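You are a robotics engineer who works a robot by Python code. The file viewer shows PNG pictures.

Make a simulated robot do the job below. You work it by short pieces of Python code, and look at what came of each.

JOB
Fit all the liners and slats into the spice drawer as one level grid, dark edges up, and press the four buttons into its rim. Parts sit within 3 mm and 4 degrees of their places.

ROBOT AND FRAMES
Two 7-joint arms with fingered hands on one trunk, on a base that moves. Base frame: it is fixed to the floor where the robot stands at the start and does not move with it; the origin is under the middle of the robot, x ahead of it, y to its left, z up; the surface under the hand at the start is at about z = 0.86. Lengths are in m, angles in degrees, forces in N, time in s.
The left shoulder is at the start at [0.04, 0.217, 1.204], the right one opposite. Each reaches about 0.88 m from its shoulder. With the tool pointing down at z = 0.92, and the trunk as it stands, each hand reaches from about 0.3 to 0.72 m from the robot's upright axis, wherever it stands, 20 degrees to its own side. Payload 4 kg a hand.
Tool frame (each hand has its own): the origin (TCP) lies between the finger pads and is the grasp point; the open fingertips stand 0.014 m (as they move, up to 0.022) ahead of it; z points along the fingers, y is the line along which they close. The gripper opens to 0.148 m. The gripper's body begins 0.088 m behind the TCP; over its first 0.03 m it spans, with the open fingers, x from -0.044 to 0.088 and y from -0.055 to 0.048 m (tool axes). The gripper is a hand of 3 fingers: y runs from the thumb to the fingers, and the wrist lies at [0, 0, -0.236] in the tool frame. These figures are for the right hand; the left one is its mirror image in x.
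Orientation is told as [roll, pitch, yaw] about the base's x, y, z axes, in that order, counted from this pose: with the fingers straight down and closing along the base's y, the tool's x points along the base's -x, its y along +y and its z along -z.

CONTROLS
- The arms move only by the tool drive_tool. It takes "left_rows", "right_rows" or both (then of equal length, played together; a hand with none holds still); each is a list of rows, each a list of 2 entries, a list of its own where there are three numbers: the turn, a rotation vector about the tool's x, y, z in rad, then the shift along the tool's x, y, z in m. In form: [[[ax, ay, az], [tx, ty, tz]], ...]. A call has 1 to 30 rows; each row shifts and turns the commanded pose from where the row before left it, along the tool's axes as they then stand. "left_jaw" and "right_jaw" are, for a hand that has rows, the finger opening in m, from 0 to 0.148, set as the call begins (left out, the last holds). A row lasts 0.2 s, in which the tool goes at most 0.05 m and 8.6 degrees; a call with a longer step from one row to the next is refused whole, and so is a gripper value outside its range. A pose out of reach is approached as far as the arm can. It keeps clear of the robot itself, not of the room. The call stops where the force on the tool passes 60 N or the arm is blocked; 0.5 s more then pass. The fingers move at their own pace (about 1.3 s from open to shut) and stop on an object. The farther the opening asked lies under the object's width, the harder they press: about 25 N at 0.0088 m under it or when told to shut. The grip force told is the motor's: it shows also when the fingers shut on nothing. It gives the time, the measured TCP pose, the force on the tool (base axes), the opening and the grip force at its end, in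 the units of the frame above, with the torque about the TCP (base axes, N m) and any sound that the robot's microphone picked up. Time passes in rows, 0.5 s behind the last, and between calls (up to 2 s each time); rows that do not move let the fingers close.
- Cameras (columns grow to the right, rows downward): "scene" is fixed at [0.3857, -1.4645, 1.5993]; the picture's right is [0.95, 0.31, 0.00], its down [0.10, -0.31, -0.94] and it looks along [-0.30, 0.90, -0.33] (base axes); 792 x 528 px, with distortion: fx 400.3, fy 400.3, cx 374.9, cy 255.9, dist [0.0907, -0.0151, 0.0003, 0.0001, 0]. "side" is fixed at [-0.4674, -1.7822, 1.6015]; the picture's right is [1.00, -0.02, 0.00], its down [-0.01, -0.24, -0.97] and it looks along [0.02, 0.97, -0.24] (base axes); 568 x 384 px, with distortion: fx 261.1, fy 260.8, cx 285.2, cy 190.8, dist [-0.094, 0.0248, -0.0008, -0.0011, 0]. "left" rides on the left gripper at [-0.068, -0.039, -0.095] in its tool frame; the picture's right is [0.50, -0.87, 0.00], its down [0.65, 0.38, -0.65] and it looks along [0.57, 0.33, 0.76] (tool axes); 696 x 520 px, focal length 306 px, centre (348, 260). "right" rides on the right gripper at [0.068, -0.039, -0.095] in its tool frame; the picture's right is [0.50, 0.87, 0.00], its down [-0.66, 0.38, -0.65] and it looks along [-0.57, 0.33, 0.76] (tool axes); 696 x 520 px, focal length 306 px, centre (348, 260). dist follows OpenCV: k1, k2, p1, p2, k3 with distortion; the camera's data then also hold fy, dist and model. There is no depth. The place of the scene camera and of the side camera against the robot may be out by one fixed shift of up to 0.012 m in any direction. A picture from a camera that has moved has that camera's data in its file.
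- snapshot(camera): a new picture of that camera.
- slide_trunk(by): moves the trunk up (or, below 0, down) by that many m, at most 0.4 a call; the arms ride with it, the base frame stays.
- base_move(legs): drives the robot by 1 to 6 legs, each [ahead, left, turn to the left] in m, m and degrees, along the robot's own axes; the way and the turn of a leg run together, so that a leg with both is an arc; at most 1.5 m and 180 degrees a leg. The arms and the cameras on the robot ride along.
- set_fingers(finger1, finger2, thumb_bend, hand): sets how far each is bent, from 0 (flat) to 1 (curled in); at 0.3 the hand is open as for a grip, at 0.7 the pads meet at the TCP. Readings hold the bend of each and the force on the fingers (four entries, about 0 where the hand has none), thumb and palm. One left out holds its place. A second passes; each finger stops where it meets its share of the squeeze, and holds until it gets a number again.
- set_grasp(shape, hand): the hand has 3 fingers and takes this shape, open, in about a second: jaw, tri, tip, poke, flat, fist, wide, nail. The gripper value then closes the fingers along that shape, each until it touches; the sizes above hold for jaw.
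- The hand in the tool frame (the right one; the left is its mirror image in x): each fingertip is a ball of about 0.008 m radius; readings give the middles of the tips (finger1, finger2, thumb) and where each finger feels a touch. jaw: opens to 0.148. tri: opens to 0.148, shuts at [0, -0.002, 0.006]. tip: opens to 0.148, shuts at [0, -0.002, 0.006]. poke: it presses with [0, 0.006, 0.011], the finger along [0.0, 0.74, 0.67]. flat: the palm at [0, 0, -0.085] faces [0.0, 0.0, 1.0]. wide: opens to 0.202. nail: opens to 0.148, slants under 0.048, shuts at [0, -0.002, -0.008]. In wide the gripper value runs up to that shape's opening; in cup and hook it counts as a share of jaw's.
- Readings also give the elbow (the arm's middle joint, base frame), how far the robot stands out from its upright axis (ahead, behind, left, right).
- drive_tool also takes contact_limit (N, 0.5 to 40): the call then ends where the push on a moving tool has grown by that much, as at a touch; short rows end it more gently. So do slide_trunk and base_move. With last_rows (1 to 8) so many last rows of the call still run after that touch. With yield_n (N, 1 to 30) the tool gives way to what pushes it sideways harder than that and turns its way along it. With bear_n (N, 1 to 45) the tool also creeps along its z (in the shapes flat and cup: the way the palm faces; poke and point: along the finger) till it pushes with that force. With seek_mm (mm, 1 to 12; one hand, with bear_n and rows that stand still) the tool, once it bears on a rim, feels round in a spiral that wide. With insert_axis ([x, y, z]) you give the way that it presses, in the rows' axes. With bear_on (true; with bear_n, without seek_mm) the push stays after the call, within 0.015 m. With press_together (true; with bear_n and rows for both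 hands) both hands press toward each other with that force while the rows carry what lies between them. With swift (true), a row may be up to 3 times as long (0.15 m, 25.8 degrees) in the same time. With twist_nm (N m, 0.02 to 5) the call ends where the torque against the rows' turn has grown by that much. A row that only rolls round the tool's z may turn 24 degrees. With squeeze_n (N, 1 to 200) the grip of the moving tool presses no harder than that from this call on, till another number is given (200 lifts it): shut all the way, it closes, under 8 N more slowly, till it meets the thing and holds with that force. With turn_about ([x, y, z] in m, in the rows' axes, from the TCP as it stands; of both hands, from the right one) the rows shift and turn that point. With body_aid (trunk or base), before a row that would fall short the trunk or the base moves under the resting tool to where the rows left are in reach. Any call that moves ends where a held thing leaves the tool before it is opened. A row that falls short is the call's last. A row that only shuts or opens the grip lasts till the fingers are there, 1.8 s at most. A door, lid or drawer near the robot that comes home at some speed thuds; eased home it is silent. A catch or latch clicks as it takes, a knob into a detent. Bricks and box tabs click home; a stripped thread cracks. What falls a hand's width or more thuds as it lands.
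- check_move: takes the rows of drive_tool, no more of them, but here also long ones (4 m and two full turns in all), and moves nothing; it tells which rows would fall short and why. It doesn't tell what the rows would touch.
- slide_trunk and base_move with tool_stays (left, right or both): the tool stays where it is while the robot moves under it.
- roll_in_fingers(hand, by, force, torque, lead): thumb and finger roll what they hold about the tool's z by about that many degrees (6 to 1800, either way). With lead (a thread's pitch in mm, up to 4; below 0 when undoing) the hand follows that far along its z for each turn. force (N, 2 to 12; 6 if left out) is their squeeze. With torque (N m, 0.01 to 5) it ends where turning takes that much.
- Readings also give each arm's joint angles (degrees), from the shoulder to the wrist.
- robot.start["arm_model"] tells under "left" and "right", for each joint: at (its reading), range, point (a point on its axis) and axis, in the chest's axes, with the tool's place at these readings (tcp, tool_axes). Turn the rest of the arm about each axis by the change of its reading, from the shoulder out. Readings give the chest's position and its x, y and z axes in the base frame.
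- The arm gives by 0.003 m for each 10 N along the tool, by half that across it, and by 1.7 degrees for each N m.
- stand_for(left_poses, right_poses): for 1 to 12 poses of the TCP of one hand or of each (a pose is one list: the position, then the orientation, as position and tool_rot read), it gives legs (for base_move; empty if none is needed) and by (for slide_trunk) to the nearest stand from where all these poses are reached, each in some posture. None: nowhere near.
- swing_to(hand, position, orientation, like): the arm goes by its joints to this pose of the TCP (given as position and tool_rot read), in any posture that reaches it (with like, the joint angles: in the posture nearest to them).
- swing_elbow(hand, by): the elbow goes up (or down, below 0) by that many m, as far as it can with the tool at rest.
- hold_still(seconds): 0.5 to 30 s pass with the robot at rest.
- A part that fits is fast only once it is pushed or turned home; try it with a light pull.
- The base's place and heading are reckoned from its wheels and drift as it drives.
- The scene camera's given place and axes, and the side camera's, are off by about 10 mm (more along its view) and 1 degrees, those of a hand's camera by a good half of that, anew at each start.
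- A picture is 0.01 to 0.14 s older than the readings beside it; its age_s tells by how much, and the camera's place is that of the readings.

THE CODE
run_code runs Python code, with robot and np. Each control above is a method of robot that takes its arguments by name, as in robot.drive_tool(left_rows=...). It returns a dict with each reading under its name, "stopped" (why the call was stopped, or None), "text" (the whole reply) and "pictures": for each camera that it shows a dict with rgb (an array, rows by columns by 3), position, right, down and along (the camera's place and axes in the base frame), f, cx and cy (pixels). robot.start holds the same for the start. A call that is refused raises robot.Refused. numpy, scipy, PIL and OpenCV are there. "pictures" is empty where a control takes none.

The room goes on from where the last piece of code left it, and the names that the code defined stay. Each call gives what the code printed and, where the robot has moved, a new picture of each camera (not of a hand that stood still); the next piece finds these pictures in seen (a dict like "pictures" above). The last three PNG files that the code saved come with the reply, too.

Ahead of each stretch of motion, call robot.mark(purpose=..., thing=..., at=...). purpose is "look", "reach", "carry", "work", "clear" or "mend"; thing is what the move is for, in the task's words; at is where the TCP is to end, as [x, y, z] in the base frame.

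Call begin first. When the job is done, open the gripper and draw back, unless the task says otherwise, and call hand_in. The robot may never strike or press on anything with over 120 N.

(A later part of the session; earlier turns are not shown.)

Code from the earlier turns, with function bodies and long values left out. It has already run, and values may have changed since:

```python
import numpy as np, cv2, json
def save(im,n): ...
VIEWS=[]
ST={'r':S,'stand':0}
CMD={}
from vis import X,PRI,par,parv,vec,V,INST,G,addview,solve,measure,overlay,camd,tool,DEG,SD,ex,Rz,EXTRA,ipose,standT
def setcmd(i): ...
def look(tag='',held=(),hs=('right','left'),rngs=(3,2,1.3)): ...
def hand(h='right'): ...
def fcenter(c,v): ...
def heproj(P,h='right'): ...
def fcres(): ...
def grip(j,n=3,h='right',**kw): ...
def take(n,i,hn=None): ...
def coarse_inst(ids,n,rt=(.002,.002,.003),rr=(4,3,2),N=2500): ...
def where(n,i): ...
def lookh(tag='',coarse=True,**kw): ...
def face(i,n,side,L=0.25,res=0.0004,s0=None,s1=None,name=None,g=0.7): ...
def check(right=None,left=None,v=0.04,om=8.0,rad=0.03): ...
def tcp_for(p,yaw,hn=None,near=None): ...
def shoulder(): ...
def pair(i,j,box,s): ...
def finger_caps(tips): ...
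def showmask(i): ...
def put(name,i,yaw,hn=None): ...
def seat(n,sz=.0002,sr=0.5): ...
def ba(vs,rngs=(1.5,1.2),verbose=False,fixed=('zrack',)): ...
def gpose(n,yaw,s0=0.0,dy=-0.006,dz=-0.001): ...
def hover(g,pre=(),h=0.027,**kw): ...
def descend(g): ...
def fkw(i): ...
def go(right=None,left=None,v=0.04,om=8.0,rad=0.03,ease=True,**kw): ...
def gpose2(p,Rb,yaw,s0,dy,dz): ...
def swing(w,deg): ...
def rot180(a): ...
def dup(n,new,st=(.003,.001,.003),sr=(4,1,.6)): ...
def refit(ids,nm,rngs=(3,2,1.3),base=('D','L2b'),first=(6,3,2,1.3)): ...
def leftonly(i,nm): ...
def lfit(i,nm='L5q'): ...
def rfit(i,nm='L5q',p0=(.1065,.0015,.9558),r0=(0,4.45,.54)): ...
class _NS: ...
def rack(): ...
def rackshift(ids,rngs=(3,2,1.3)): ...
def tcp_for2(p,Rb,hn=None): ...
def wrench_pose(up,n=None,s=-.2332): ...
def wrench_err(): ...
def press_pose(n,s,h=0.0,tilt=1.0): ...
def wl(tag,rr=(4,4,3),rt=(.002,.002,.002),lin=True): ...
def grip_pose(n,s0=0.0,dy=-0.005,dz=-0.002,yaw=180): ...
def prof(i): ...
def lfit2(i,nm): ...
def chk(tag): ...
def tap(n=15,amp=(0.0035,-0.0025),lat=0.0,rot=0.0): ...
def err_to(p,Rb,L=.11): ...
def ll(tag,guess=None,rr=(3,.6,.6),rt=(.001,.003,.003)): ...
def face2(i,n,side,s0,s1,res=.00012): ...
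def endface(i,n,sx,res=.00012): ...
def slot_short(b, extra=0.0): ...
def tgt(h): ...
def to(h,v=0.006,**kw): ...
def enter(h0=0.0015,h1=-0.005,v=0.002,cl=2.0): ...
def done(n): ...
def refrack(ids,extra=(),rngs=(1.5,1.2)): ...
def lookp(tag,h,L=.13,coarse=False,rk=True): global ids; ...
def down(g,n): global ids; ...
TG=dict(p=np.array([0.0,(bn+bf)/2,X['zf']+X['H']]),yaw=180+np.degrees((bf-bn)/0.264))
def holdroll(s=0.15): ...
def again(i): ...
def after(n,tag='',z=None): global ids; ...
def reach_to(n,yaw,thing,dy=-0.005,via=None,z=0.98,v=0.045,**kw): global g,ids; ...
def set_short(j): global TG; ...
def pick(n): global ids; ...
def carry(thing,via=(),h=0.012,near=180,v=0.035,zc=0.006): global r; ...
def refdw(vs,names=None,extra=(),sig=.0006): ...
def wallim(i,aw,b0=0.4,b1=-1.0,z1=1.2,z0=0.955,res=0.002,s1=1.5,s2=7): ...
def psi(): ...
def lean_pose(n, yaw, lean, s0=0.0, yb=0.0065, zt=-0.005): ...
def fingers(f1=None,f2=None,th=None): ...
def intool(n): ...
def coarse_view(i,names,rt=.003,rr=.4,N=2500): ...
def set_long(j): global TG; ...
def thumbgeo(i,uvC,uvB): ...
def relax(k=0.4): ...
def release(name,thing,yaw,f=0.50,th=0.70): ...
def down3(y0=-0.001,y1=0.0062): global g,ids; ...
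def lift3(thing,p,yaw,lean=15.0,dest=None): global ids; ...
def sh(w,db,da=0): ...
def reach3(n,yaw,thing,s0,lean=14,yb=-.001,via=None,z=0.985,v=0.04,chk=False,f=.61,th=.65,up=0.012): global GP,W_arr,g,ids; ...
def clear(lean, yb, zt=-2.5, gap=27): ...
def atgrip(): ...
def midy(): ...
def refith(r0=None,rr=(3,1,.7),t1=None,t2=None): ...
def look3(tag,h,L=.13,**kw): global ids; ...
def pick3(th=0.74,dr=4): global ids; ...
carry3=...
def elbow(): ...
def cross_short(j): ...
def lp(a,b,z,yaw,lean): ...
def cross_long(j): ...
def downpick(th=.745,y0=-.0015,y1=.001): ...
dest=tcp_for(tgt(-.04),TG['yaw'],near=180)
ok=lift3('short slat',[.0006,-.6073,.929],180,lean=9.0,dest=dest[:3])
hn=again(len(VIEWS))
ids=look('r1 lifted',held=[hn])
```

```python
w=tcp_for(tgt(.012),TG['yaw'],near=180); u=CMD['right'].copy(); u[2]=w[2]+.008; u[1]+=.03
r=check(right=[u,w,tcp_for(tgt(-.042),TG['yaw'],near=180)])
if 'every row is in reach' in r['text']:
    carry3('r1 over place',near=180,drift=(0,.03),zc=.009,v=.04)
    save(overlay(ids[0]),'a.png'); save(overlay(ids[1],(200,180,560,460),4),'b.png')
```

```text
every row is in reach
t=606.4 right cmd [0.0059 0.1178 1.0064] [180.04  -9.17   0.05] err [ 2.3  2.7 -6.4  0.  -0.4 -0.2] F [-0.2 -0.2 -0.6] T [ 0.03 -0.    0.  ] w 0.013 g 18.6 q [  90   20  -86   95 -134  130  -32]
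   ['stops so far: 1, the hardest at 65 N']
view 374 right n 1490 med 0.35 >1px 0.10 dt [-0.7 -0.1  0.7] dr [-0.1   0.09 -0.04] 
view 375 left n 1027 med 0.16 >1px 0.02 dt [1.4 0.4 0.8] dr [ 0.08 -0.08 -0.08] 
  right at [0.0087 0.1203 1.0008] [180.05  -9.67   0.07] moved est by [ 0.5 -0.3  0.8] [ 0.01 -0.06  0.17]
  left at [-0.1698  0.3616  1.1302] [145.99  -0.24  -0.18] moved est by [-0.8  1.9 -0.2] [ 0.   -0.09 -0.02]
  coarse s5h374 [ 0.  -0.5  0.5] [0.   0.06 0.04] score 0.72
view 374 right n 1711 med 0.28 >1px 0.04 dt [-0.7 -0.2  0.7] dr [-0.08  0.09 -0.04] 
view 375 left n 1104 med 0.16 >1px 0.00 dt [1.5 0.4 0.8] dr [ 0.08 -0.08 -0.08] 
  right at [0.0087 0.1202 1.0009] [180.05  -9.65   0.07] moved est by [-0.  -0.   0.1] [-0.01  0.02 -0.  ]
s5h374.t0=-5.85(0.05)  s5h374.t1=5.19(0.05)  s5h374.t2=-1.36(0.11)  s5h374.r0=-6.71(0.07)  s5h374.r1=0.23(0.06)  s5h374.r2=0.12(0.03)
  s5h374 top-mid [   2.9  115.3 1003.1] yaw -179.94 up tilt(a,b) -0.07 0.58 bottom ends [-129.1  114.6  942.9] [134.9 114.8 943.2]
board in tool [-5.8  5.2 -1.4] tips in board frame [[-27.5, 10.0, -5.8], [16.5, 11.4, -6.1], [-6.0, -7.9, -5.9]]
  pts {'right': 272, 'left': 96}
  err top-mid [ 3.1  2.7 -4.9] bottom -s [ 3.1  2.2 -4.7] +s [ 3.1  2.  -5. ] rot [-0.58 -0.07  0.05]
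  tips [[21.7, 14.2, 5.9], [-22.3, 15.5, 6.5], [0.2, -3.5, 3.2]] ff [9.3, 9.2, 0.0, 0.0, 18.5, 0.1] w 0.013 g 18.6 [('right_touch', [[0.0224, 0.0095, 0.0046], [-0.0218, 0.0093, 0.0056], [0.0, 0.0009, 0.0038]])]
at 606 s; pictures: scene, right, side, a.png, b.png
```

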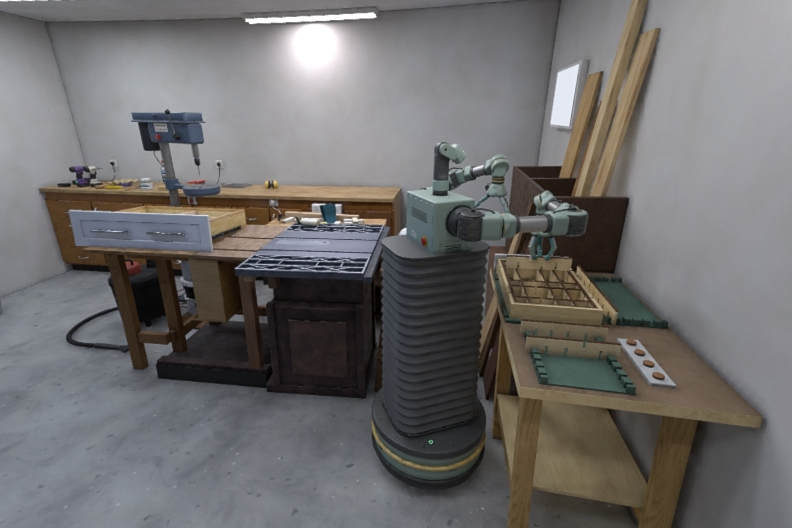

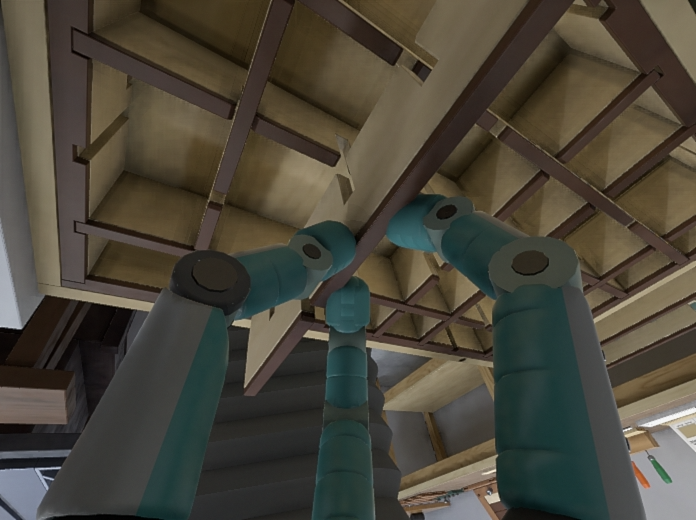

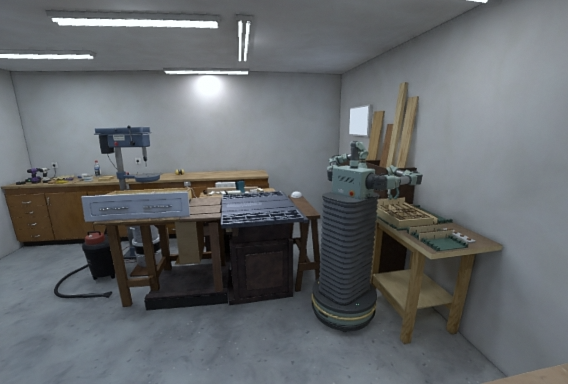

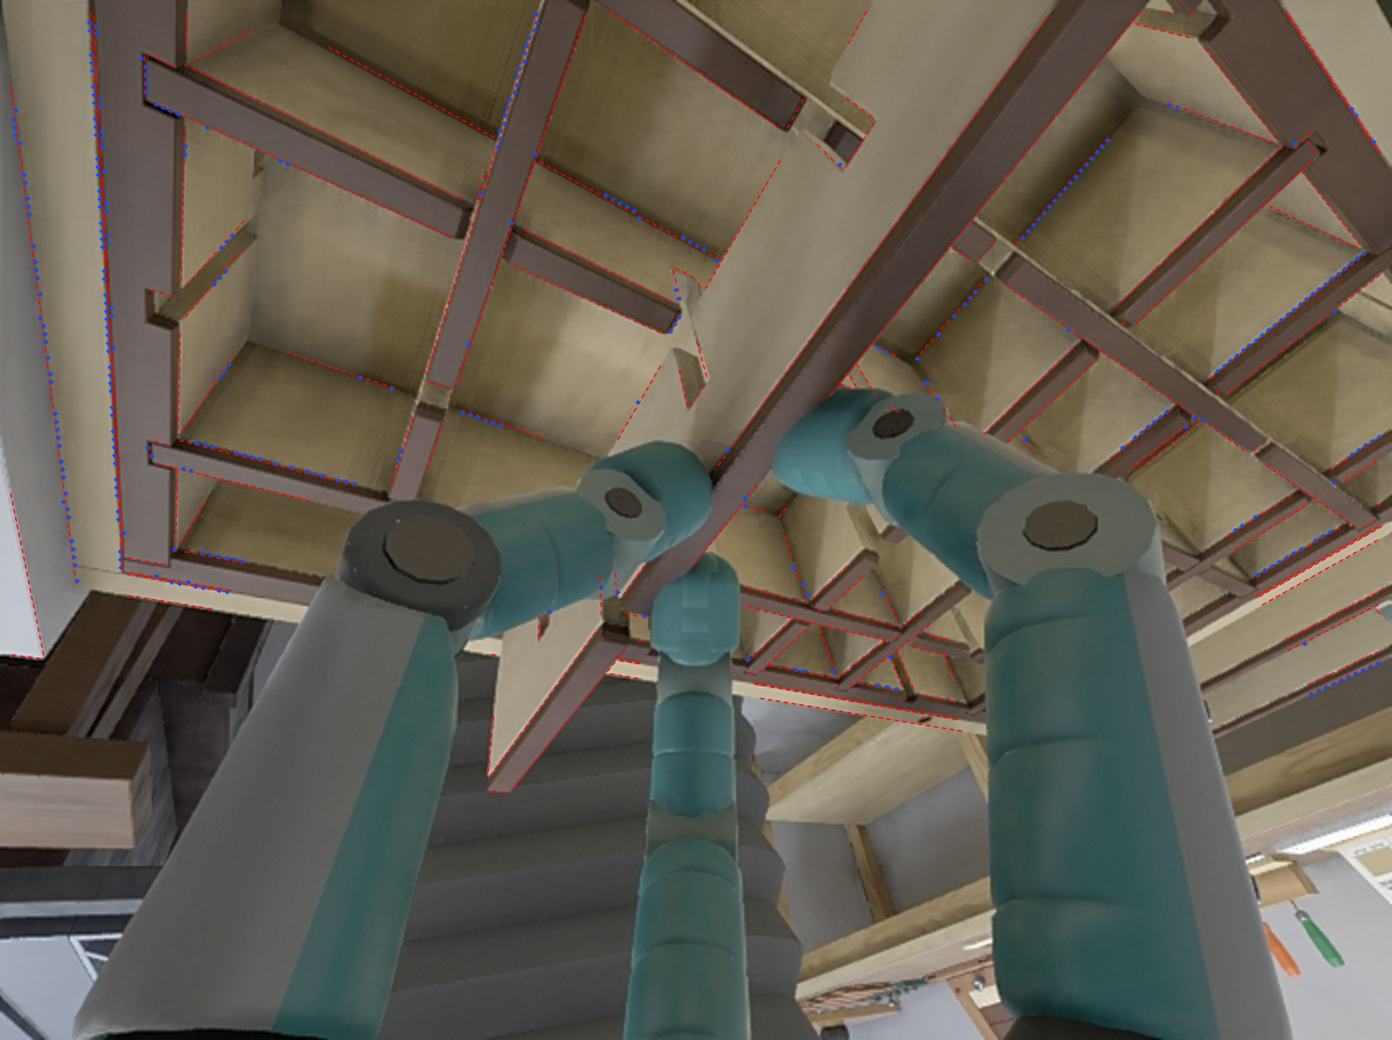

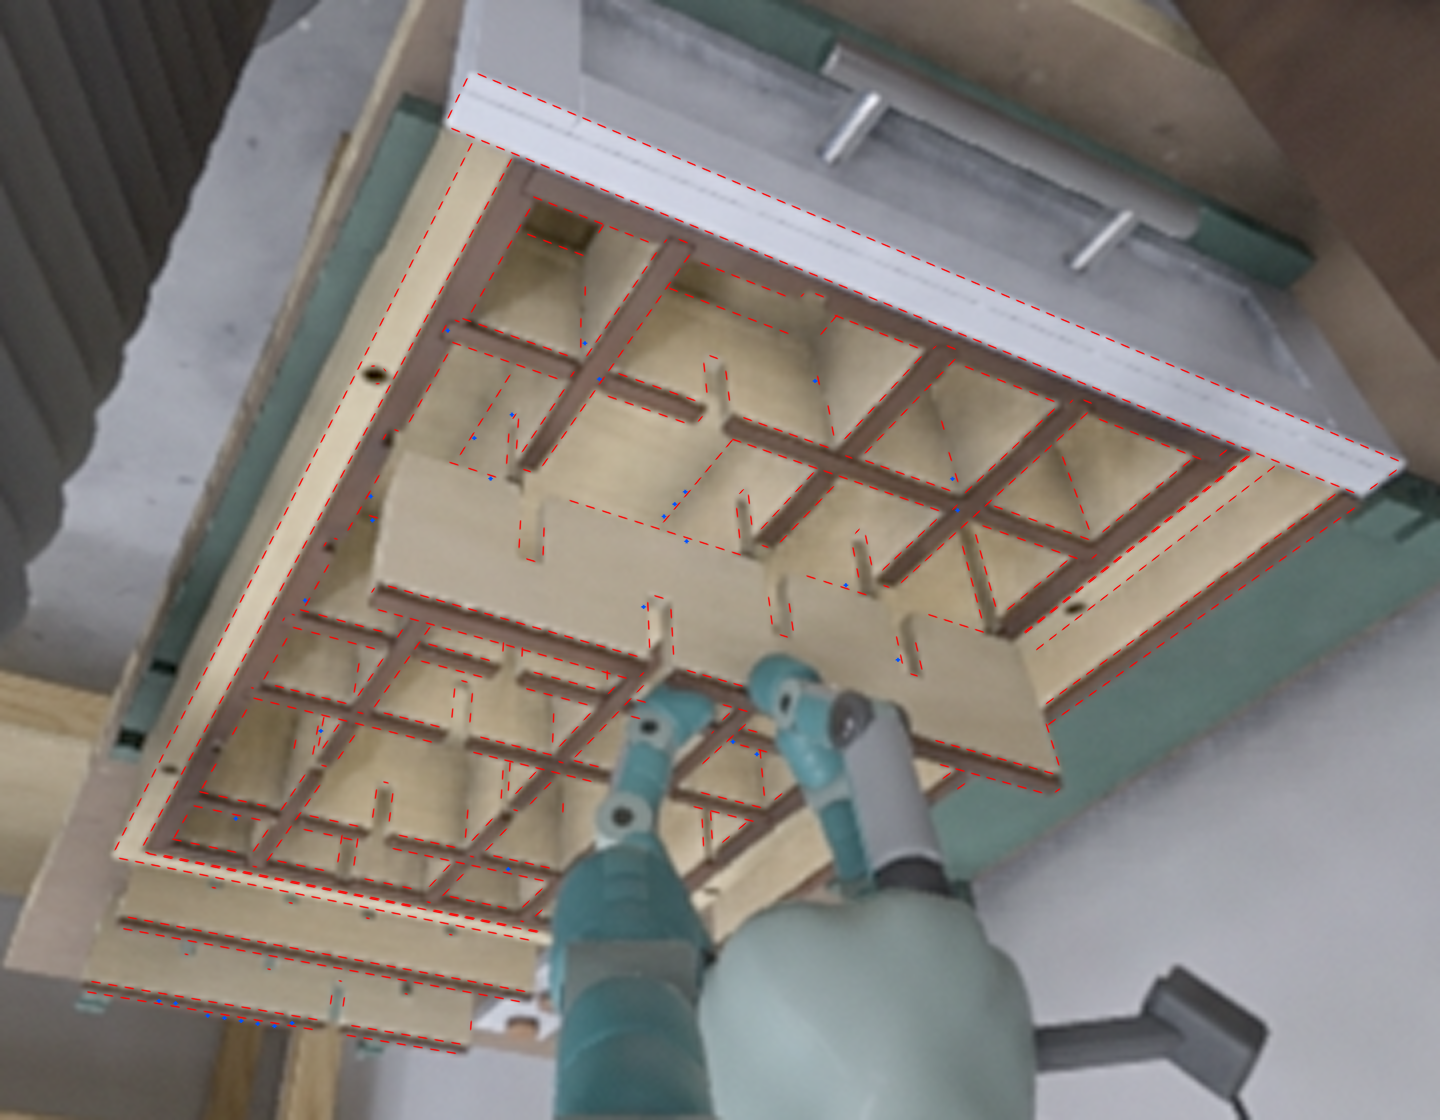

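```python
refdw([374,375,364,365,356,352,342,322],names=['s6b','s4b','L6b','L4b','L3b','s7b','L2b','L5b'],extra=[ST['held']],sig=.0005)
cross_short(5); set_short(5); TG['p'][0]=-0.0002; setcmd(ids[0])
relax(0.3); r=to(.003,v=.003); e=look3('r1 at 3',.003)
```

```text
view 374 right n 1699 med 0.27 >1px 0.02 dt [-1.  -0.2  0.9] dr [-0.07 -0.   -0.02] 
view 375 left n 1111 med 0.15 >1px 0.00 dt [1.5 0.4 0.7] dr [ 0.08 -0.1  -0.09] 
view 364 right n 1405 med 0.27 >1px 0.04 dt [-0.  -0.2  1.3] dr [-0.12 -0.08 -0.08] 
view 365 left n 1234 med 0.14 >1px 0.01 dt [ 0.1 -0.3  0.7] dr [ 0.03 -0.06  0.08] 
view 356 right n 1501 med 0.19 >1px 0.02 dt [0.9 0.4 0.2] dr [-0.01  0.01  0.  ] 
view 352 right n 1614 med 0.17 >1px 0.01 dt [-0.6 -0.8  0.5] dr [-0.02 -0.07  0.08] 
view 342 right n 1537 med 0.27 >1px 0.02 dt [0.6 1.6 0.1] dr [-0.08 -0.15 -0.02] 
view 322 right n 1484 med 0.27 >1px 0.04 dt [-0.1  0.6  0.7] dr [ 0.05  0.07 -0.14] 
  s6b [ -0.32 168.31 935.62] [0.12 0.   0.06] change [0.04 0.05 0.27] [-0.6   0.02 -0.11] sd [np.float64(0.07), np.float64(0.06)]
  s4b [ -0.69  -7.44 935.38] [0.19 0.07 0.15] change [ 0.04 -0.    0.04] [ 0.1   0.05 -0.05] sd [np.float64(0.03), np.float64(0.02)]
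  L6b [ 15.78   0.86 935.52] [-0.26 -0.06 -0.07] change [0.03 0.01 0.11] [ 0.2  -0.1   0.05] sd [np.float64(0.03), np.float64(0.03)]
  L4b [-81.96   0.82 935.54] [ 0.32 -0.   -0.02] change [0.05 0.19 0.05] [ 0.45  0.01 -0.02] sd [np.float64(0.02), np.float64(0.04)]
  L3b [ 71.37   0.36 935.49] [-0.14 -0.02  0.02] change [-0.09 -0.02  0.12] [-0.05 -0.02  0.03] sd [np.float64(0.04), np.float64(0.06)]
  s7b [ -0.18 233.72 935.4 ] [-0.25 -0.03  0.03] change [0.1  0.1  0.08] [ 1.03 -0.01 -0.02] sd [np.float64(0.1), np.float64(0.04)]
  L2b [-133.94    0.84  935.4 ] [0.31 0.01 0.03] change [-0.02  0.23 -0.23] [ 0.42 -0.08  0.01] sd [np.float64(0.03), np.float64(0.09)]
  L5b [134.04   0.63 935.17] [-0.82 -0.01 -0.01] change [ 0.07 -0.04 -0.06] [ 0.05 -0.02  0.05] sd [np.float64(0.04), np.float64(0.03)]
L2b [-134.    112.79  935.38] [-134.16  112.78  905.38]
L5b [134.06 112.57 935.18] [134.5  112.57 905.19]
L4b [-81.92 112.76 935.54] [-82.08 112.76 905.55]
L6b [ 15.91 112.8  935.63] [ 16.05 112.83 905.63]
L3b [ 71.34 112.3  935.54] [ 71.41 112.31 905.54]
target {'p': array([-0.0002,  0.1127,  0.9355]), 'yaw': np.float64(179.954143747516)} 0.11278536062658975 0.11257086881287941
  right at [0.0085 0.1202 1.001 ] [180.06  -9.63  -0.03] moved est by [-0.2  0.   0.1] [ 0.02  0.02 -0.09]
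t=607.8 right cmd [0.0056 0.1177 0.9969] [179.98  -9.11   0.1 ] err [ 1.5 -0.8 -1.1  0.1 -0.  -0. ] F [-0.  -0.1 -0.8] T [-0.   -0.01  0.01] w 0.013 g 18.0 q [  89   21  -86   96 -134  129  -31]
   ['stops so far: 1, the hardest at 65 N']
view 376 right n 1442 med 0.34 >1px 0.07 dt [-0.7  0.6  0. ] dr [-0.04 -0.1   0.04] 
view 377 left n 1035 med 0.16 >1px 0.02 dt [1.5 0.2 0.7] dr [ 0.08 -0.1  -0.08] 
  right at [0.007  0.1165 0.9951] [180.09  -9.22   0.09] moved est by [ 1.4 -1.1 -1.7] [ 0.11 -0.11 -0.01]
  left at [-0.1697  0.3615  1.1301] [145.98  -0.23  -0.2 ] moved est by [ 0.1 -0.1 -0.1] [-0.01  0.   -0.02]
  coarse s5h376 [-0.1 -0.3 -0.2] [-0.06  0.02  0.01] score 0.71
view 376 right n 1686 med 0.28 >1px 0.03 dt [-0.7  0.6  0.1] dr [-0.03 -0.1   0.04] 
view 377 left n 1117 med 0.15 >1px 0.01 dt [1.5 0.2 0.7] dr [ 0.08 -0.1  -0.08] 
  right at [0.007  0.1166 0.9952] [180.09  -9.21   0.09] moved est by [-0.   0.   0.1] [0.   0.01 0.  ]
s5h376.t0=-5.77(0.06)  s5h376.t1=5.27(0.05)  s5h376.t2=-1.17(0.11)  s5h376.r0=-6.75(0.07)  s5h376.r1=0.17(0.06)  s5h376.r2=0.09(0.03)
  s5h376 top-mid [  1.2 111.5 997.2] yaw -179.94 up tilt(a,b) 0.01 0.10 bottom ends [-130.8  111.3  937.2] [133.2 111.6 937.2]
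board in tool [-5.8  5.3 -1.2] tips in board frame [[-27.5, 9.9, -5.6], [16.5, 11.3, -5.9], [-6.0, -8.0, -5.7]]
  pts {'right': 271, 'left': 96}
  err top-mid [ 1.4 -1.1 -1.7] bottom -s [ 1.4 -1.  -1.7] +s [ 1.4 -1.5 -1.7] rot [-0.1   0.01  0.11]
  tips [[21.7, 14.2, 5.9], [-22.3, 15.5, 6.5], [0.2, -3.5, 3.2]] ff [9.3, 9.2, 0.0, 0.0, 18.5, 0.0] w 0.013 g 18.0 [('right_touch', [[0.0214, 0.0088, 0.0046], [-0.0222, 0.0096, 0.0054], [0.0, 0.0007, 0.0032]])]
at 608 s; pictures: scene, right, side
```

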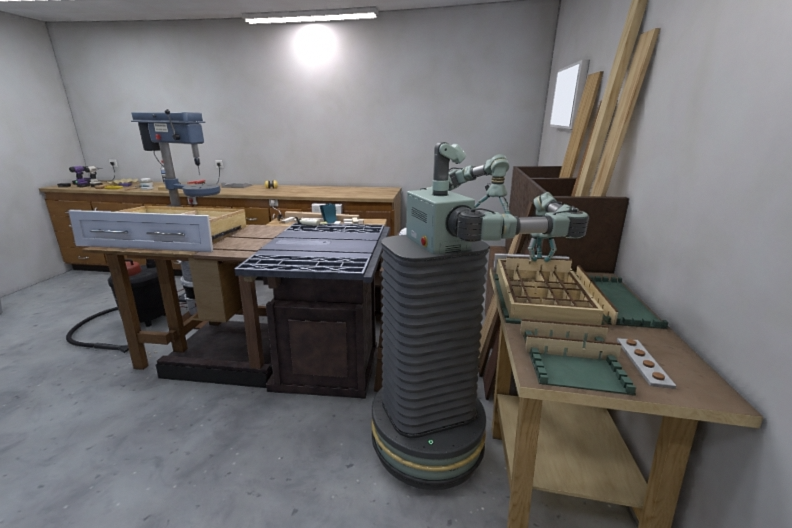

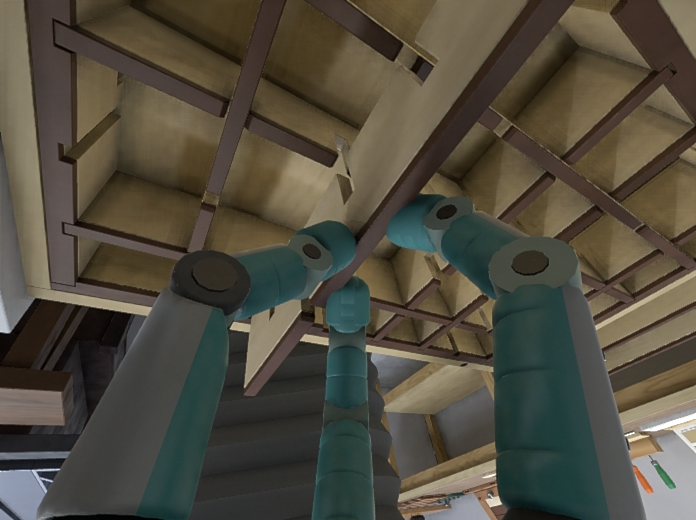

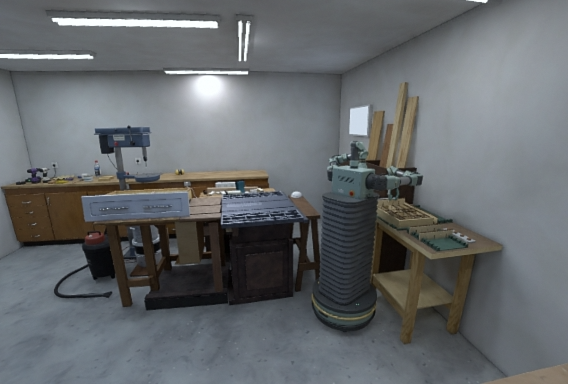

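```python
r=to(.0015,v=.002); e=look3('r1 at 1.5',.0015)
if not r['stopped'] and np.abs(e[:,1]).max()<0.8 and np.abs(e[:,0]).max()<1.2:
    r=to(-.004,v=.0015,contact_limit=2); e=look3('r1 entered',-.004)
```

```text
t=608.8 right cmd [0.0056 0.1177 0.9954] [179.99  -9.11   0.1 ] err [ 1.7 -0.8  0.4  0.1 -0.   0.1] F [ 0.1  1.3 -0.6] T [ 0.02 -0.   -0.01] w 0.013 g 18.8 q [  89   21  -86   96 -134  129  -31]
   ['stops so far: 1, the hardest at 65 N']
view 378 right n 1443 med 0.34 >1px 0.07 dt [-0.7  0.6  0. ] dr [-0.04 -0.09  0.04] 
view 379 left n 1034 med 0.16 >1px 0.02 dt [1.5 0.2 0.6] dr [ 0.08 -0.1  -0.09] 
  right at [0.007  0.1165 0.9952] [180.07  -9.22   0.1 ] moved est by [ 1.4 -1.1 -0.2] [ 0.08 -0.12  0.01]
  left at [-0.1697  0.3615  1.1301] [145.98  -0.23  -0.2 ] moved est by [ 0. -0. -0.] [-0. -0.  0.]
  coarse s5h378 [ 0.  -0.3 -0.2] [-0.1   0.01 -0.  ] score 0.74
view 378 right n 1700 med 0.29 >1px 0.03 dt [-0.8  0.6  0.1] dr [-0.03 -0.1   0.04] 
view 379 left n 1121 med 0.15 >1px 0.01 dt [1.5 0.2 0.6] dr [ 0.08 -0.1  -0.09] 
  right at [0.007  0.1166 0.9953] [180.07  -9.21   0.1 ] moved est by [-0.   0.1  0.1] [ 0.    0.01 -0.  ]
s5h378.t0=-5.76(0.06)  s5h378.t1=5.30(0.05)  s5h378.t2=-1.10(0.10)  s5h378.r0=-6.77(0.06)  s5h378.r1=0.14(0.06)  s5h378.r2=0.07(0.03)
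  s5h378 top-mid [  1.2 111.5 997.3] yaw -179.99 up tilt(a,b) 0.05 0.08 bottom ends [-130.8  111.4  937.4] [133.2 111.5 937.2]
board in tool [-5.8  5.3 -1.1] tips in board frame [[-27.5, 9.9, -5.5], [16.5, 11.3, -5.9], [-5.9, -8.0, -5.7]]
  pts {'right': 271, 'left': 100}
  err top-mid [ 1.4 -1.1 -0.1] bottom -s [ 1.4 -1.1 -0.2] +s [ 1.4 -1.4 -0. ] rot [-0.08  0.05  0.06]
  tips [[21.7, 14.2, 5.9], [-22.3, 15.5, 6.5], [0.2, -3.5, 3.2]] ff [9.2, 9.2, 0.0, 0.1, 18.4, 0.0] w 0.013 g 18.8 [('right_touch', [[0.022, 0.0088, 0.0059], [-0.022, 0.0087, 0.0042], [-0.0007, 0.0004, 0.0041]])]
at 609 s; pictures: scene, side
```

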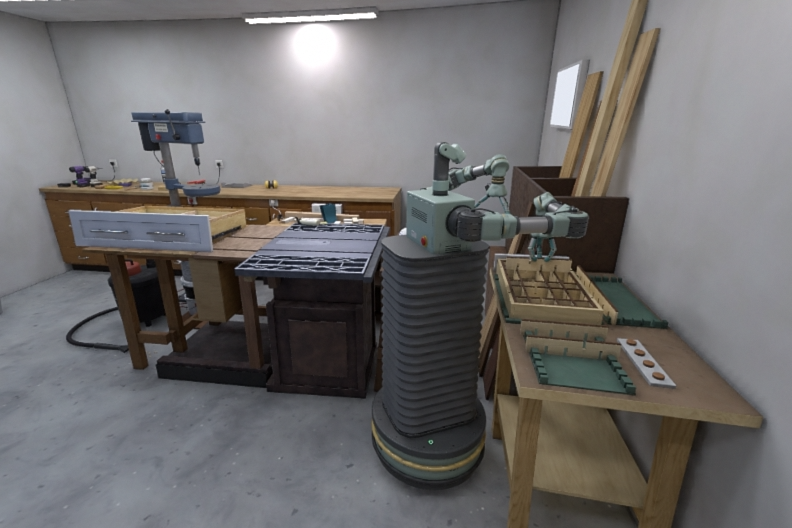

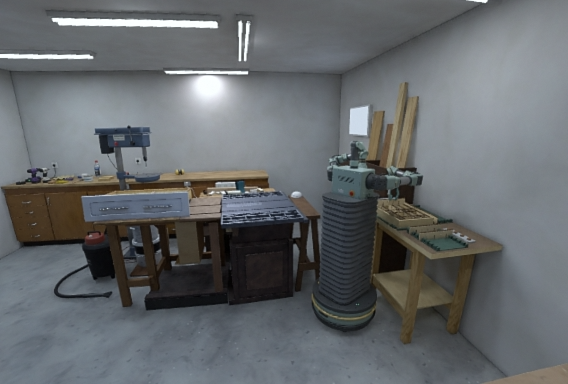

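```python
r=to(.0012,v=.002); e=look3('r1 at 1.2',.0012)
if not r['stopped'] and np.abs(e[:,1]).max()<0.8 and np.abs(e[:,0]).max()<1.2:
    r=to(-.004,v=.0015,contact_limit=2); e=look3('r1 entered',-.004)
```

```text
t=609.8 right cmd [0.0056 0.1177 0.9952] [180.    -9.13   0.06] err [ 2.2  0.6 -0.2 -0.4  0.4  0.3] F [ 0.4  0.5 -0.9] T [ 0.    0.01 -0.07] w 0.013 g 18.5 q [  89   21  -85   96 -134  129  -31]
   ['stops so far: 1, the hardest at 65 N']
view 380 right n 1328 med 0.46 >1px 0.11 dt [-0.8 -0.4  0.8] dr [-0.09  0.24 -0.  ] 
view 381 left n 1033 med 0.15 >1px 0.02 dt [1.5 0.3 0.7] dr [ 0.09 -0.1  -0.08] 
  right at [0.0063 0.1176 0.9956] [179.46  -8.79   0.42] moved est by [ 0.7 -0.1  0.4] [-0.55  0.34  0.36]
  left at [-0.1697  0.3615  1.1301] [145.98  -0.23  -0.2 ] moved est by [-0. -0.  0.] [0. 0. 0.]
  coarse s5h380 [ 0.5 -0.4  0.1] [ 0.08 -0.02  0.02] score 0.72
view 380 right n 1686 med 0.29 >1px 0.03 dt [-1.4 -0.2  1.1] dr [-0.05  0.1   0.12] 
view 381 left n 1123 med 0.15 >1px 0.01 dt [1.4 0.3 0.5] dr [ 0.08 -0.11 -0.08] 
  right at [0.0056 0.1177 0.996 ] [179.57  -8.74   0.27] moved est by [-0.6  0.1  0.4] [ 0.12  0.04 -0.16]
s5h380.t0=-6.26(0.06)  s5h380.t1=5.27(0.06)  s5h380.t2=-1.18(0.12)  s5h380.r0=-6.71(0.07)  s5h380.r1=0.24(0.06)  s5h380.r2=0.13(0.03)
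  s5h380 top-mid [ -0.6 112.7 997.9] yaw 179.58 up tilt(a,b) 0.04 -0.32 bottom ends [-132.7  114.   938. ] [131.3 112.1 937.8]
board in tool [-6.3  5.3 -1.2] tips in board frame [[-27.9, 9.9, -5.7], [16.1, 11.3, -5.9], [-6.4, -8.0, -5.7]]
  pts {'right': 274, 'left': 99}
  err top-mid [-0.4  0.   0.8] bottom -s [-0.5 -0.5  0.7] +s [-0.5  1.2  0.9] rot [ 0.32  0.04 -0.37]
  tips [[21.7, 14.2, 5.9], [-22.3, 15.5, 6.5], [0.2, -3.5, 3.2]] ff [9.4, 9.2, 0.0, 0.0, 18.5, 0.0] w 0.013 g 18.5 [('right_touch', [[0.0223, 0.0085, 0.0049], [-0.0216, 0.0091, 0.0059], [0.0002, 0.0009, 0.0041]])]
at 610 s; pictures: scene, side
```

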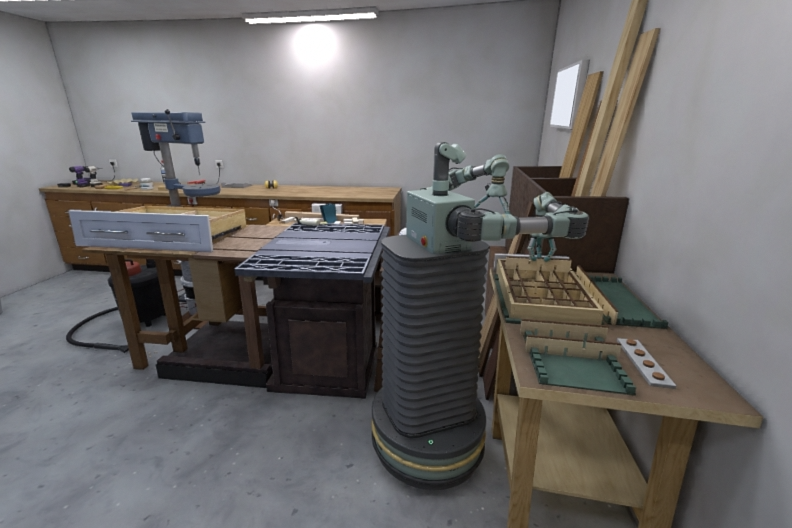

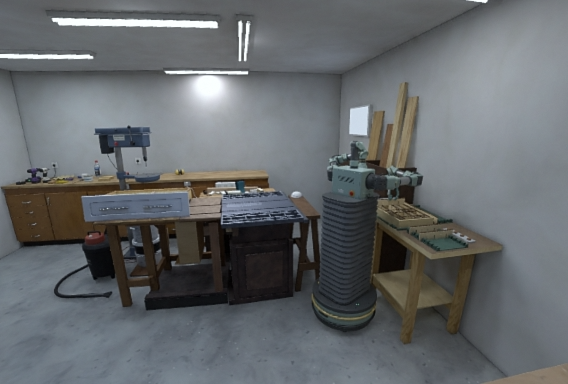

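```python
r=enter(h0=.0012,h1=-.004,v=.0015); e=look3('r1 entered',-.004)
```

```text
t=611.6 right cmd [0.0061 0.1177 0.9899] [179.94  -9.07   0.17] err [ 0.7  1.5  0.8  0.1 -0.2 -0.1] F [ 0.3 -0.9 -1.1] T [0.   0.   0.03] w 0.013 g 18.4 q [  89   20  -86   96 -134  128  -31]
   ['stops so far: 1, the hardest at 65 N']
view 382 right n 1432 med 0.34 >1px 0.06 dt [-0.5 -0.1  0.5] dr [-0.03 -0.04  0.12] 
view 383 left n 1026 med 0.16 >1px 0.02 dt [1.5 0.3 0.7] dr [ 0.08 -0.1  -0.09] 
  right at [0.0055 0.119  0.991 ] [180.06  -9.34   0.12] moved est by [-0.5  1.3  1.1] [ 0.12 -0.27 -0.05]
  left at [-0.1697  0.3615  1.1301] [145.98  -0.23  -0.2 ] moved est by [ 0. -0. -0.] [-0. -0.  0.]
  coarse s5h382 [-0.3 -0.5  0.2] [ 0.25 -0.17 -0.03] score 0.75
view 382 right n 1656 med 0.28 >1px 0.03 dt [-0.5 -0.2  0.5] dr [-0.02 -0.04  0.12] 
view 383 left n 1120 med 0.15 >1px 0.01 dt [1.5 0.3 0.6] dr [ 0.08 -0.1  -0.09] 
  right at [0.0056 0.119  0.991 ] [180.06  -9.33   0.13] moved est by [ 0. -0.  0.] [0.   0.01 0.01]
s5h382.t0=-5.80(0.06)  s5h382.t1=5.24(0.05)  s5h382.t2=-1.25(0.11)  s5h382.r0=-6.47(0.07)  s5h382.r1=0.18(0.06)  s5h382.r2=0.12(0.03)
  s5h382 top-mid [ -0.2 114.  993.1] yaw -179.94 up tilt(a,b) 0.04 0.50 bottom ends [-132.3  113.3  933.2] [131.7 113.6 933. ]
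board in tool [-5.8  5.2 -1.3] tips in board frame [[-27.5, 10.0, -5.7], [16.5, 11.3, -6.1], [-6.0, -8.0, -5.8]]
  pts {'right': 265, 'left': 100}
  err top-mid [-0.   1.3  1.2] bottom -s [-0.1  1.   1.1] +s [-0.1  0.6  1.3] rot [-0.5   0.04  0.1 ]
  tips [[21.7, 14.2, 5.9], [-22.3, 15.5, 6.5], [0.2, -3.5, 3.2]] ff [9.3, 9.2, 0.0, 0.0, 18.5, 0.0] w 0.013 g 18.4 [('right_touch', [[0.0219, 0.0089, 0.0055], [-0.0225, 0.0095, 0.0045], [-0.0003, 0.0007, 0.0045]])]
at 612 s; pictures: scene, right, side
```

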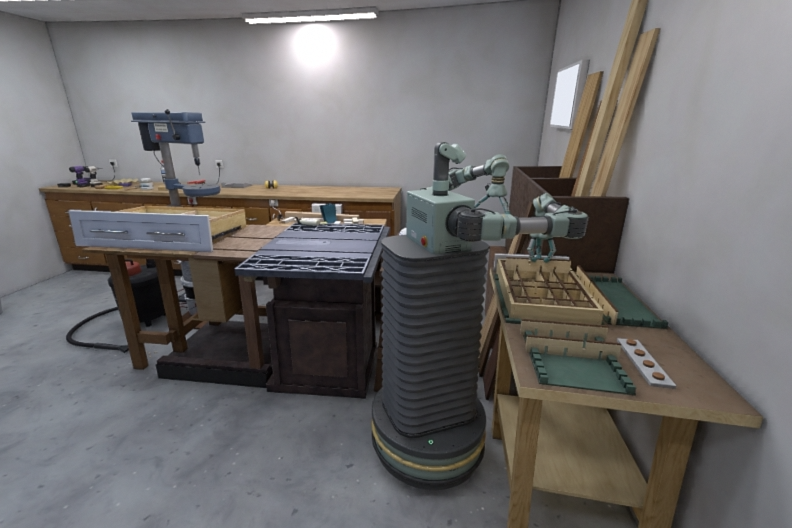

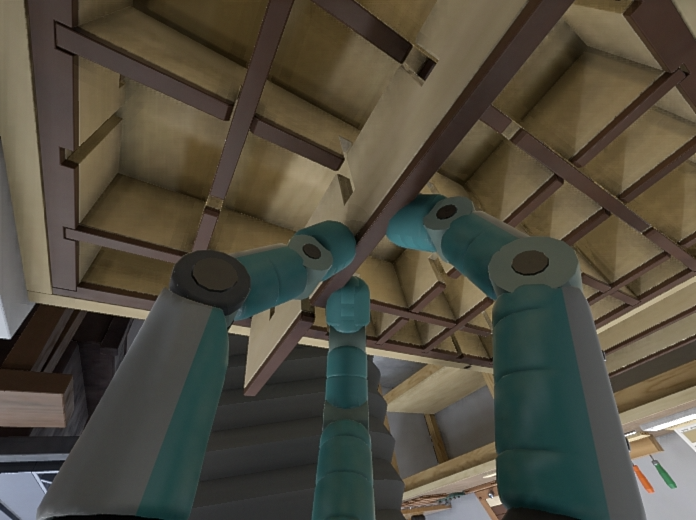

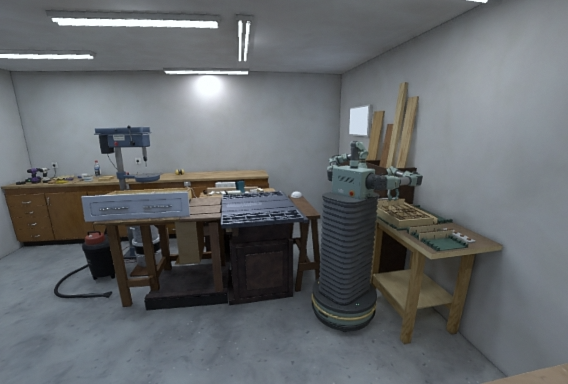

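```python
r=to(-.027,v=.006,contact_limit=3); e=look3('r1 before mesh',-.027)
if not r['stopped'] and np.abs(e[:,0]).max()<1.5 and abs(e[0,2]-e[1,2])<4:
    r=to(-.042,v=.003,contact_limit=4); e=look3('r1 low',-.042)
```

```text
t=613.3 right cmd [0.0056 0.1177 0.9669] [179.96  -8.83   0.11] err [-0.3 -0.5 -1.1  0.1  0.1 -0.4] F [0.6 0.7 0.1] T [-0.01  0.    0.  ] w 0.013 g 19.2 q [  86   21  -86   97 -136  126  -29]
   ['stops so far: 1, the hardest at 65 N']
view 384 right n 1388 med 0.40 >1px 0.07 dt [ 0.3  0.1 -0.3] dr [-0.1  -0.05  0.04] 
view 385 left n 1009 med 0.15 >1px 0.01 dt [1.4 0.3 0.7] dr [ 0.08 -0.11 -0.09] 
  right at [0.0048 0.1168 0.9659] [180.06  -8.78  -0.24] moved est by [-0.8 -0.9 -1. ] [ 0.11  0.05 -0.35]
  left at [-0.1698  0.3616  1.13  ] [145.98  -0.24  -0.21] moved est by [-0.1  0.1 -0.1] [ 0.   -0.01 -0.01]
  coarse s5h384 [ 0.4 -0.3 -0.3] [-0.36  0.17  0.07] score 0.75
view 384 right n 1604 med 0.32 >1px 0.03 dt [ 0.3  0.1 -0.3] dr [-0.11 -0.07  0.04] 
view 385 left n 1084 med 0.14 >1px 0.01 dt [1.4 0.3 0.7] dr [ 0.08 -0.11 -0.09] 
  right at [0.0048 0.1168 0.9659] [180.06  -8.79  -0.26] moved est by [-0.  0. -0.] [-0.   -0.01 -0.02]
s5h384.t0=-6.29(0.06)  s5h384.t1=5.33(0.06)  s5h384.t2=-1.10(0.13)  s5h384.r0=-6.82(0.08)  s5h384.r1=0.26(0.07)  s5h384.r2=0.14(0.04)
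  s5h384 top-mid [ -1.5 111.7 967.7] yaw -179.90 up tilt(a,b) -0.43 -0.39 bottom ends [-133.   111.9  906.8] [131.  112.3 908.7]
board in tool [-6.3  5.3 -1.1] tips in board frame [[-28.0, 9.9, -5.6], [16.0, 11.2, -5.8], [-6.5, -8.0, -5.7]]
  pts {'right': 257, 'left': 81}
  err top-mid [-1.3 -1.  -1.2] bottom -s [-0.8 -0.2 -0.2] +s [-0.8 -0.9 -2.1] rot [ 0.39 -0.43  0.15]
  tips [[21.7, 14.2, 5.9], [-22.3, 15.5, 6.5], [0.2, -3.5, 3.2]] ff [9.3, 9.2, 0.0, 0.0, 18.6, 0.0] w 0.013 g 19.2 [('right_touch', [[0.0219, 0.0091, 0.004], [-0.022, 0.0092, 0.0053], [-0.0002, 0.0015, 0.0045]])]
t=615.1 right cmd [0.0061 0.1178 0.952 ] [179.94  -9.18   0.18] err [ 0.5  0.7 -2.3  0.   0.2  0. ] F [ 0.1 -0.8 -0.2] T [-0.06  0.03 -0.01] w 0.013 g 18.2 q [  85   21  -87   96 -136  125  -29]
   ['stops so far: 1, the hardest at 65 N']
view 386 right n 1012 med 0.43 >1px 0.10 dt [-0.4  0.5  1.2] dr [-0.06  0.06  0.09] 
view 387 left n 1012 med 0.14 >1px 0.02 dt [1.4 0.2 0.7] dr [ 0.08 -0.1  -0.09] 
  right at [0.0056 0.118  0.9516] [180.01  -9.03   0.28] moved est by [-0.5  0.3 -0.3] [0.07 0.15 0.09]
  left at [-0.1697  0.3613  1.1301] [145.97  -0.22  -0.2 ] moved est by [ 0.1 -0.4  0.1] [-0.01  0.02  0.  ]
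  coarse s5h386 [-0.6 -0.4  0.2] [0.97 0.04 0.03] score 0.75
view 386 right n 1451 med 0.29 >1px 0.05 dt [-0.7  0.8  1.6] dr [-0.05 -0.07  0.16] 
view 387 left n 1075 med 0.14 >1px 0.01 dt [1.4 0.2 0.7] dr [ 0.08 -0.11 -0.1 ] 
  right at [0.0053 0.1184 0.952 ] [180.07  -9.02   0.14] moved est by [-0.3  0.3  0.4] [ 0.07  0.01 -0.14]
s5h386.t0=-5.64(0.08)  s5h386.t1=5.43(0.06)  s5h386.t2=-0.98(0.11)  s5h386.r0=-5.80(0.07)  s5h386.r1=0.20(0.07)  s5h386.r2=0.12(0.04)
  s5h386 top-mid [ -0.3 113.1 953.8] yaw -179.93 up tilt(a,b) 0.03 0.86 bottom ends [-132.4  112.1  893.9] [131.6 112.4 893.8]
board in tool [-5.6  5.4 -1. ] tips in board frame [[-27.3, 9.7, -5.6], [15.8, 10.6, -5.3], [-5.8, -8.2, -5.4]]
  pts {'right': 241, 'left': 71}
  err top-mid [-0.1  0.5 -0.1] bottom -s [-0.2 -0.2 -0.2] +s [-0.2 -0.7 -0. ] rot [-0.86  0.03  0.12]
  tips [[21.7, 14.2, 5.9], [-21.4, 15.2, 5.8], [0.2, -3.5, 3.2]] ff [9.6, 9.6, 0.0, 0.1, 17.9, 0.0] w 0.013 g 18.2 [('right_touch', [[0.0221, 0.0087, 0.0044], [-0.022, 0.0093, 0.0052], [-0.0003, 0.0008, 0.0035]])]
at 615 s; pictures: scene, right, side
```

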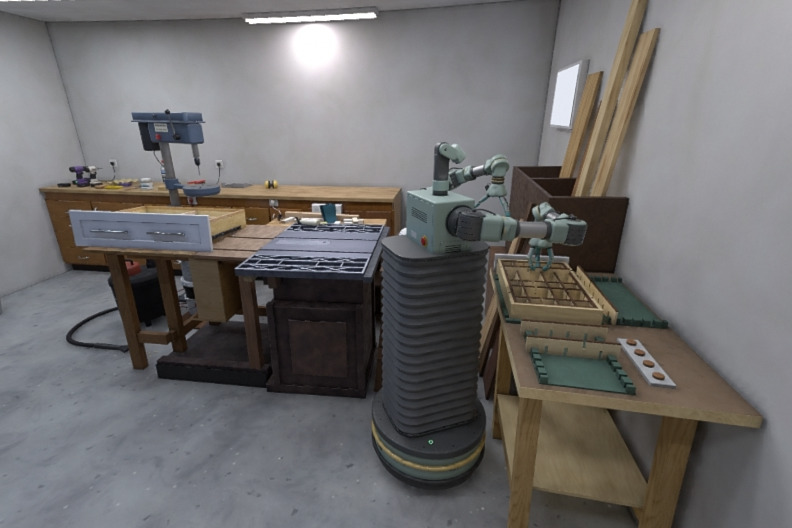

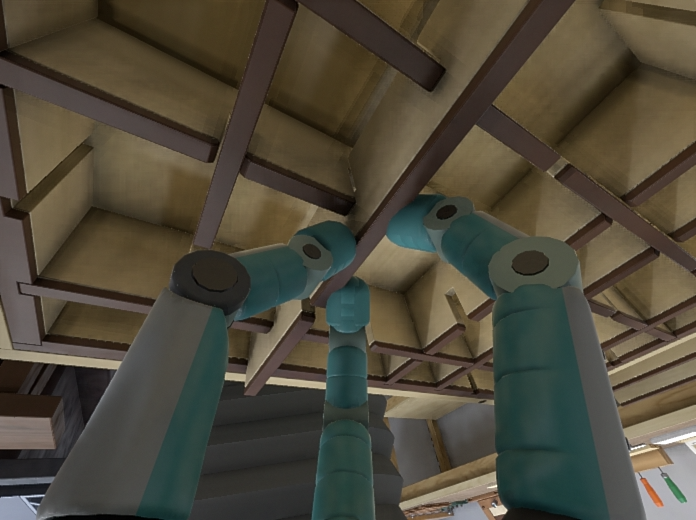

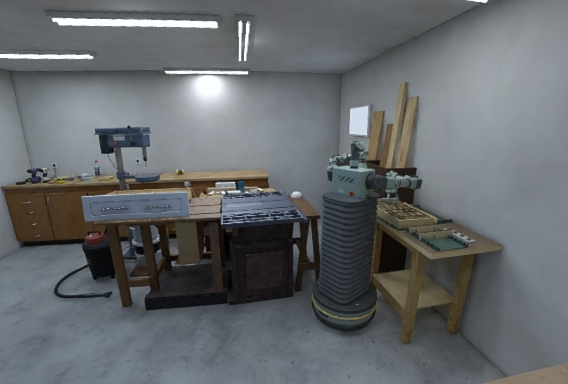

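```python
release('s1b','short slat',180,f=.575,th=.655)
```

```text
t=616.2 None bend [0.57, 0.57, 0.65] fingers F [-0.3 -0.5 -0.5] T [-0.03 -0.02 -0.01]
  tips [[27.7, 16.2, 6.9], [-27.8, 15.6, 6.4], [-0.2, -17.6, 6.0]] ff [0.1, 0.0, 0.1, 0.0, 0.0, 0.1] w 0.0286 g 0.1 []
[]
view 388 right n 969 med 0.48 >1px 0.20 dt [-0.6  0.2  0.6] dr [-0.09  0.06  0.02] 
view 389 left n 1028 med 0.15 >1px 0.02 dt [1.4 0.2 0.6] dr [ 0.08 -0.1  -0.09] 
  right at [0.0064 0.1191 0.9521] [180.08  -8.95   0.33] moved est by [1.1 0.7 0.1] [0.   0.07 0.19]
  left at [-0.1698  0.3615  1.13  ] [145.97  -0.23  -0.21] moved est by [-0.1  0.2 -0.1] [ 0.   -0.02 -0.  ]
view 388 right n 1508 med 0.29 >1px 0.03 dt [-1.8  0.2  0.7] dr [-0.09 -0.1   0.07] 
view 389 left n 1066 med 0.14 >1px 0.01 dt [1.4 0.3 0.6] dr [ 0.08 -0.11 -0.09] 
  s1b top-mid [ -0.6 112.1 935.2] yaw 179.97 up tilt(a,b) 0.03 0.07 bottom ends [-132.6  112.1  875.3] [131.4 111.9 875.2]
  pts {'right': 206, 'left': 57}
at 616 s; pictures: scene, right, side, a.png, b.png
```

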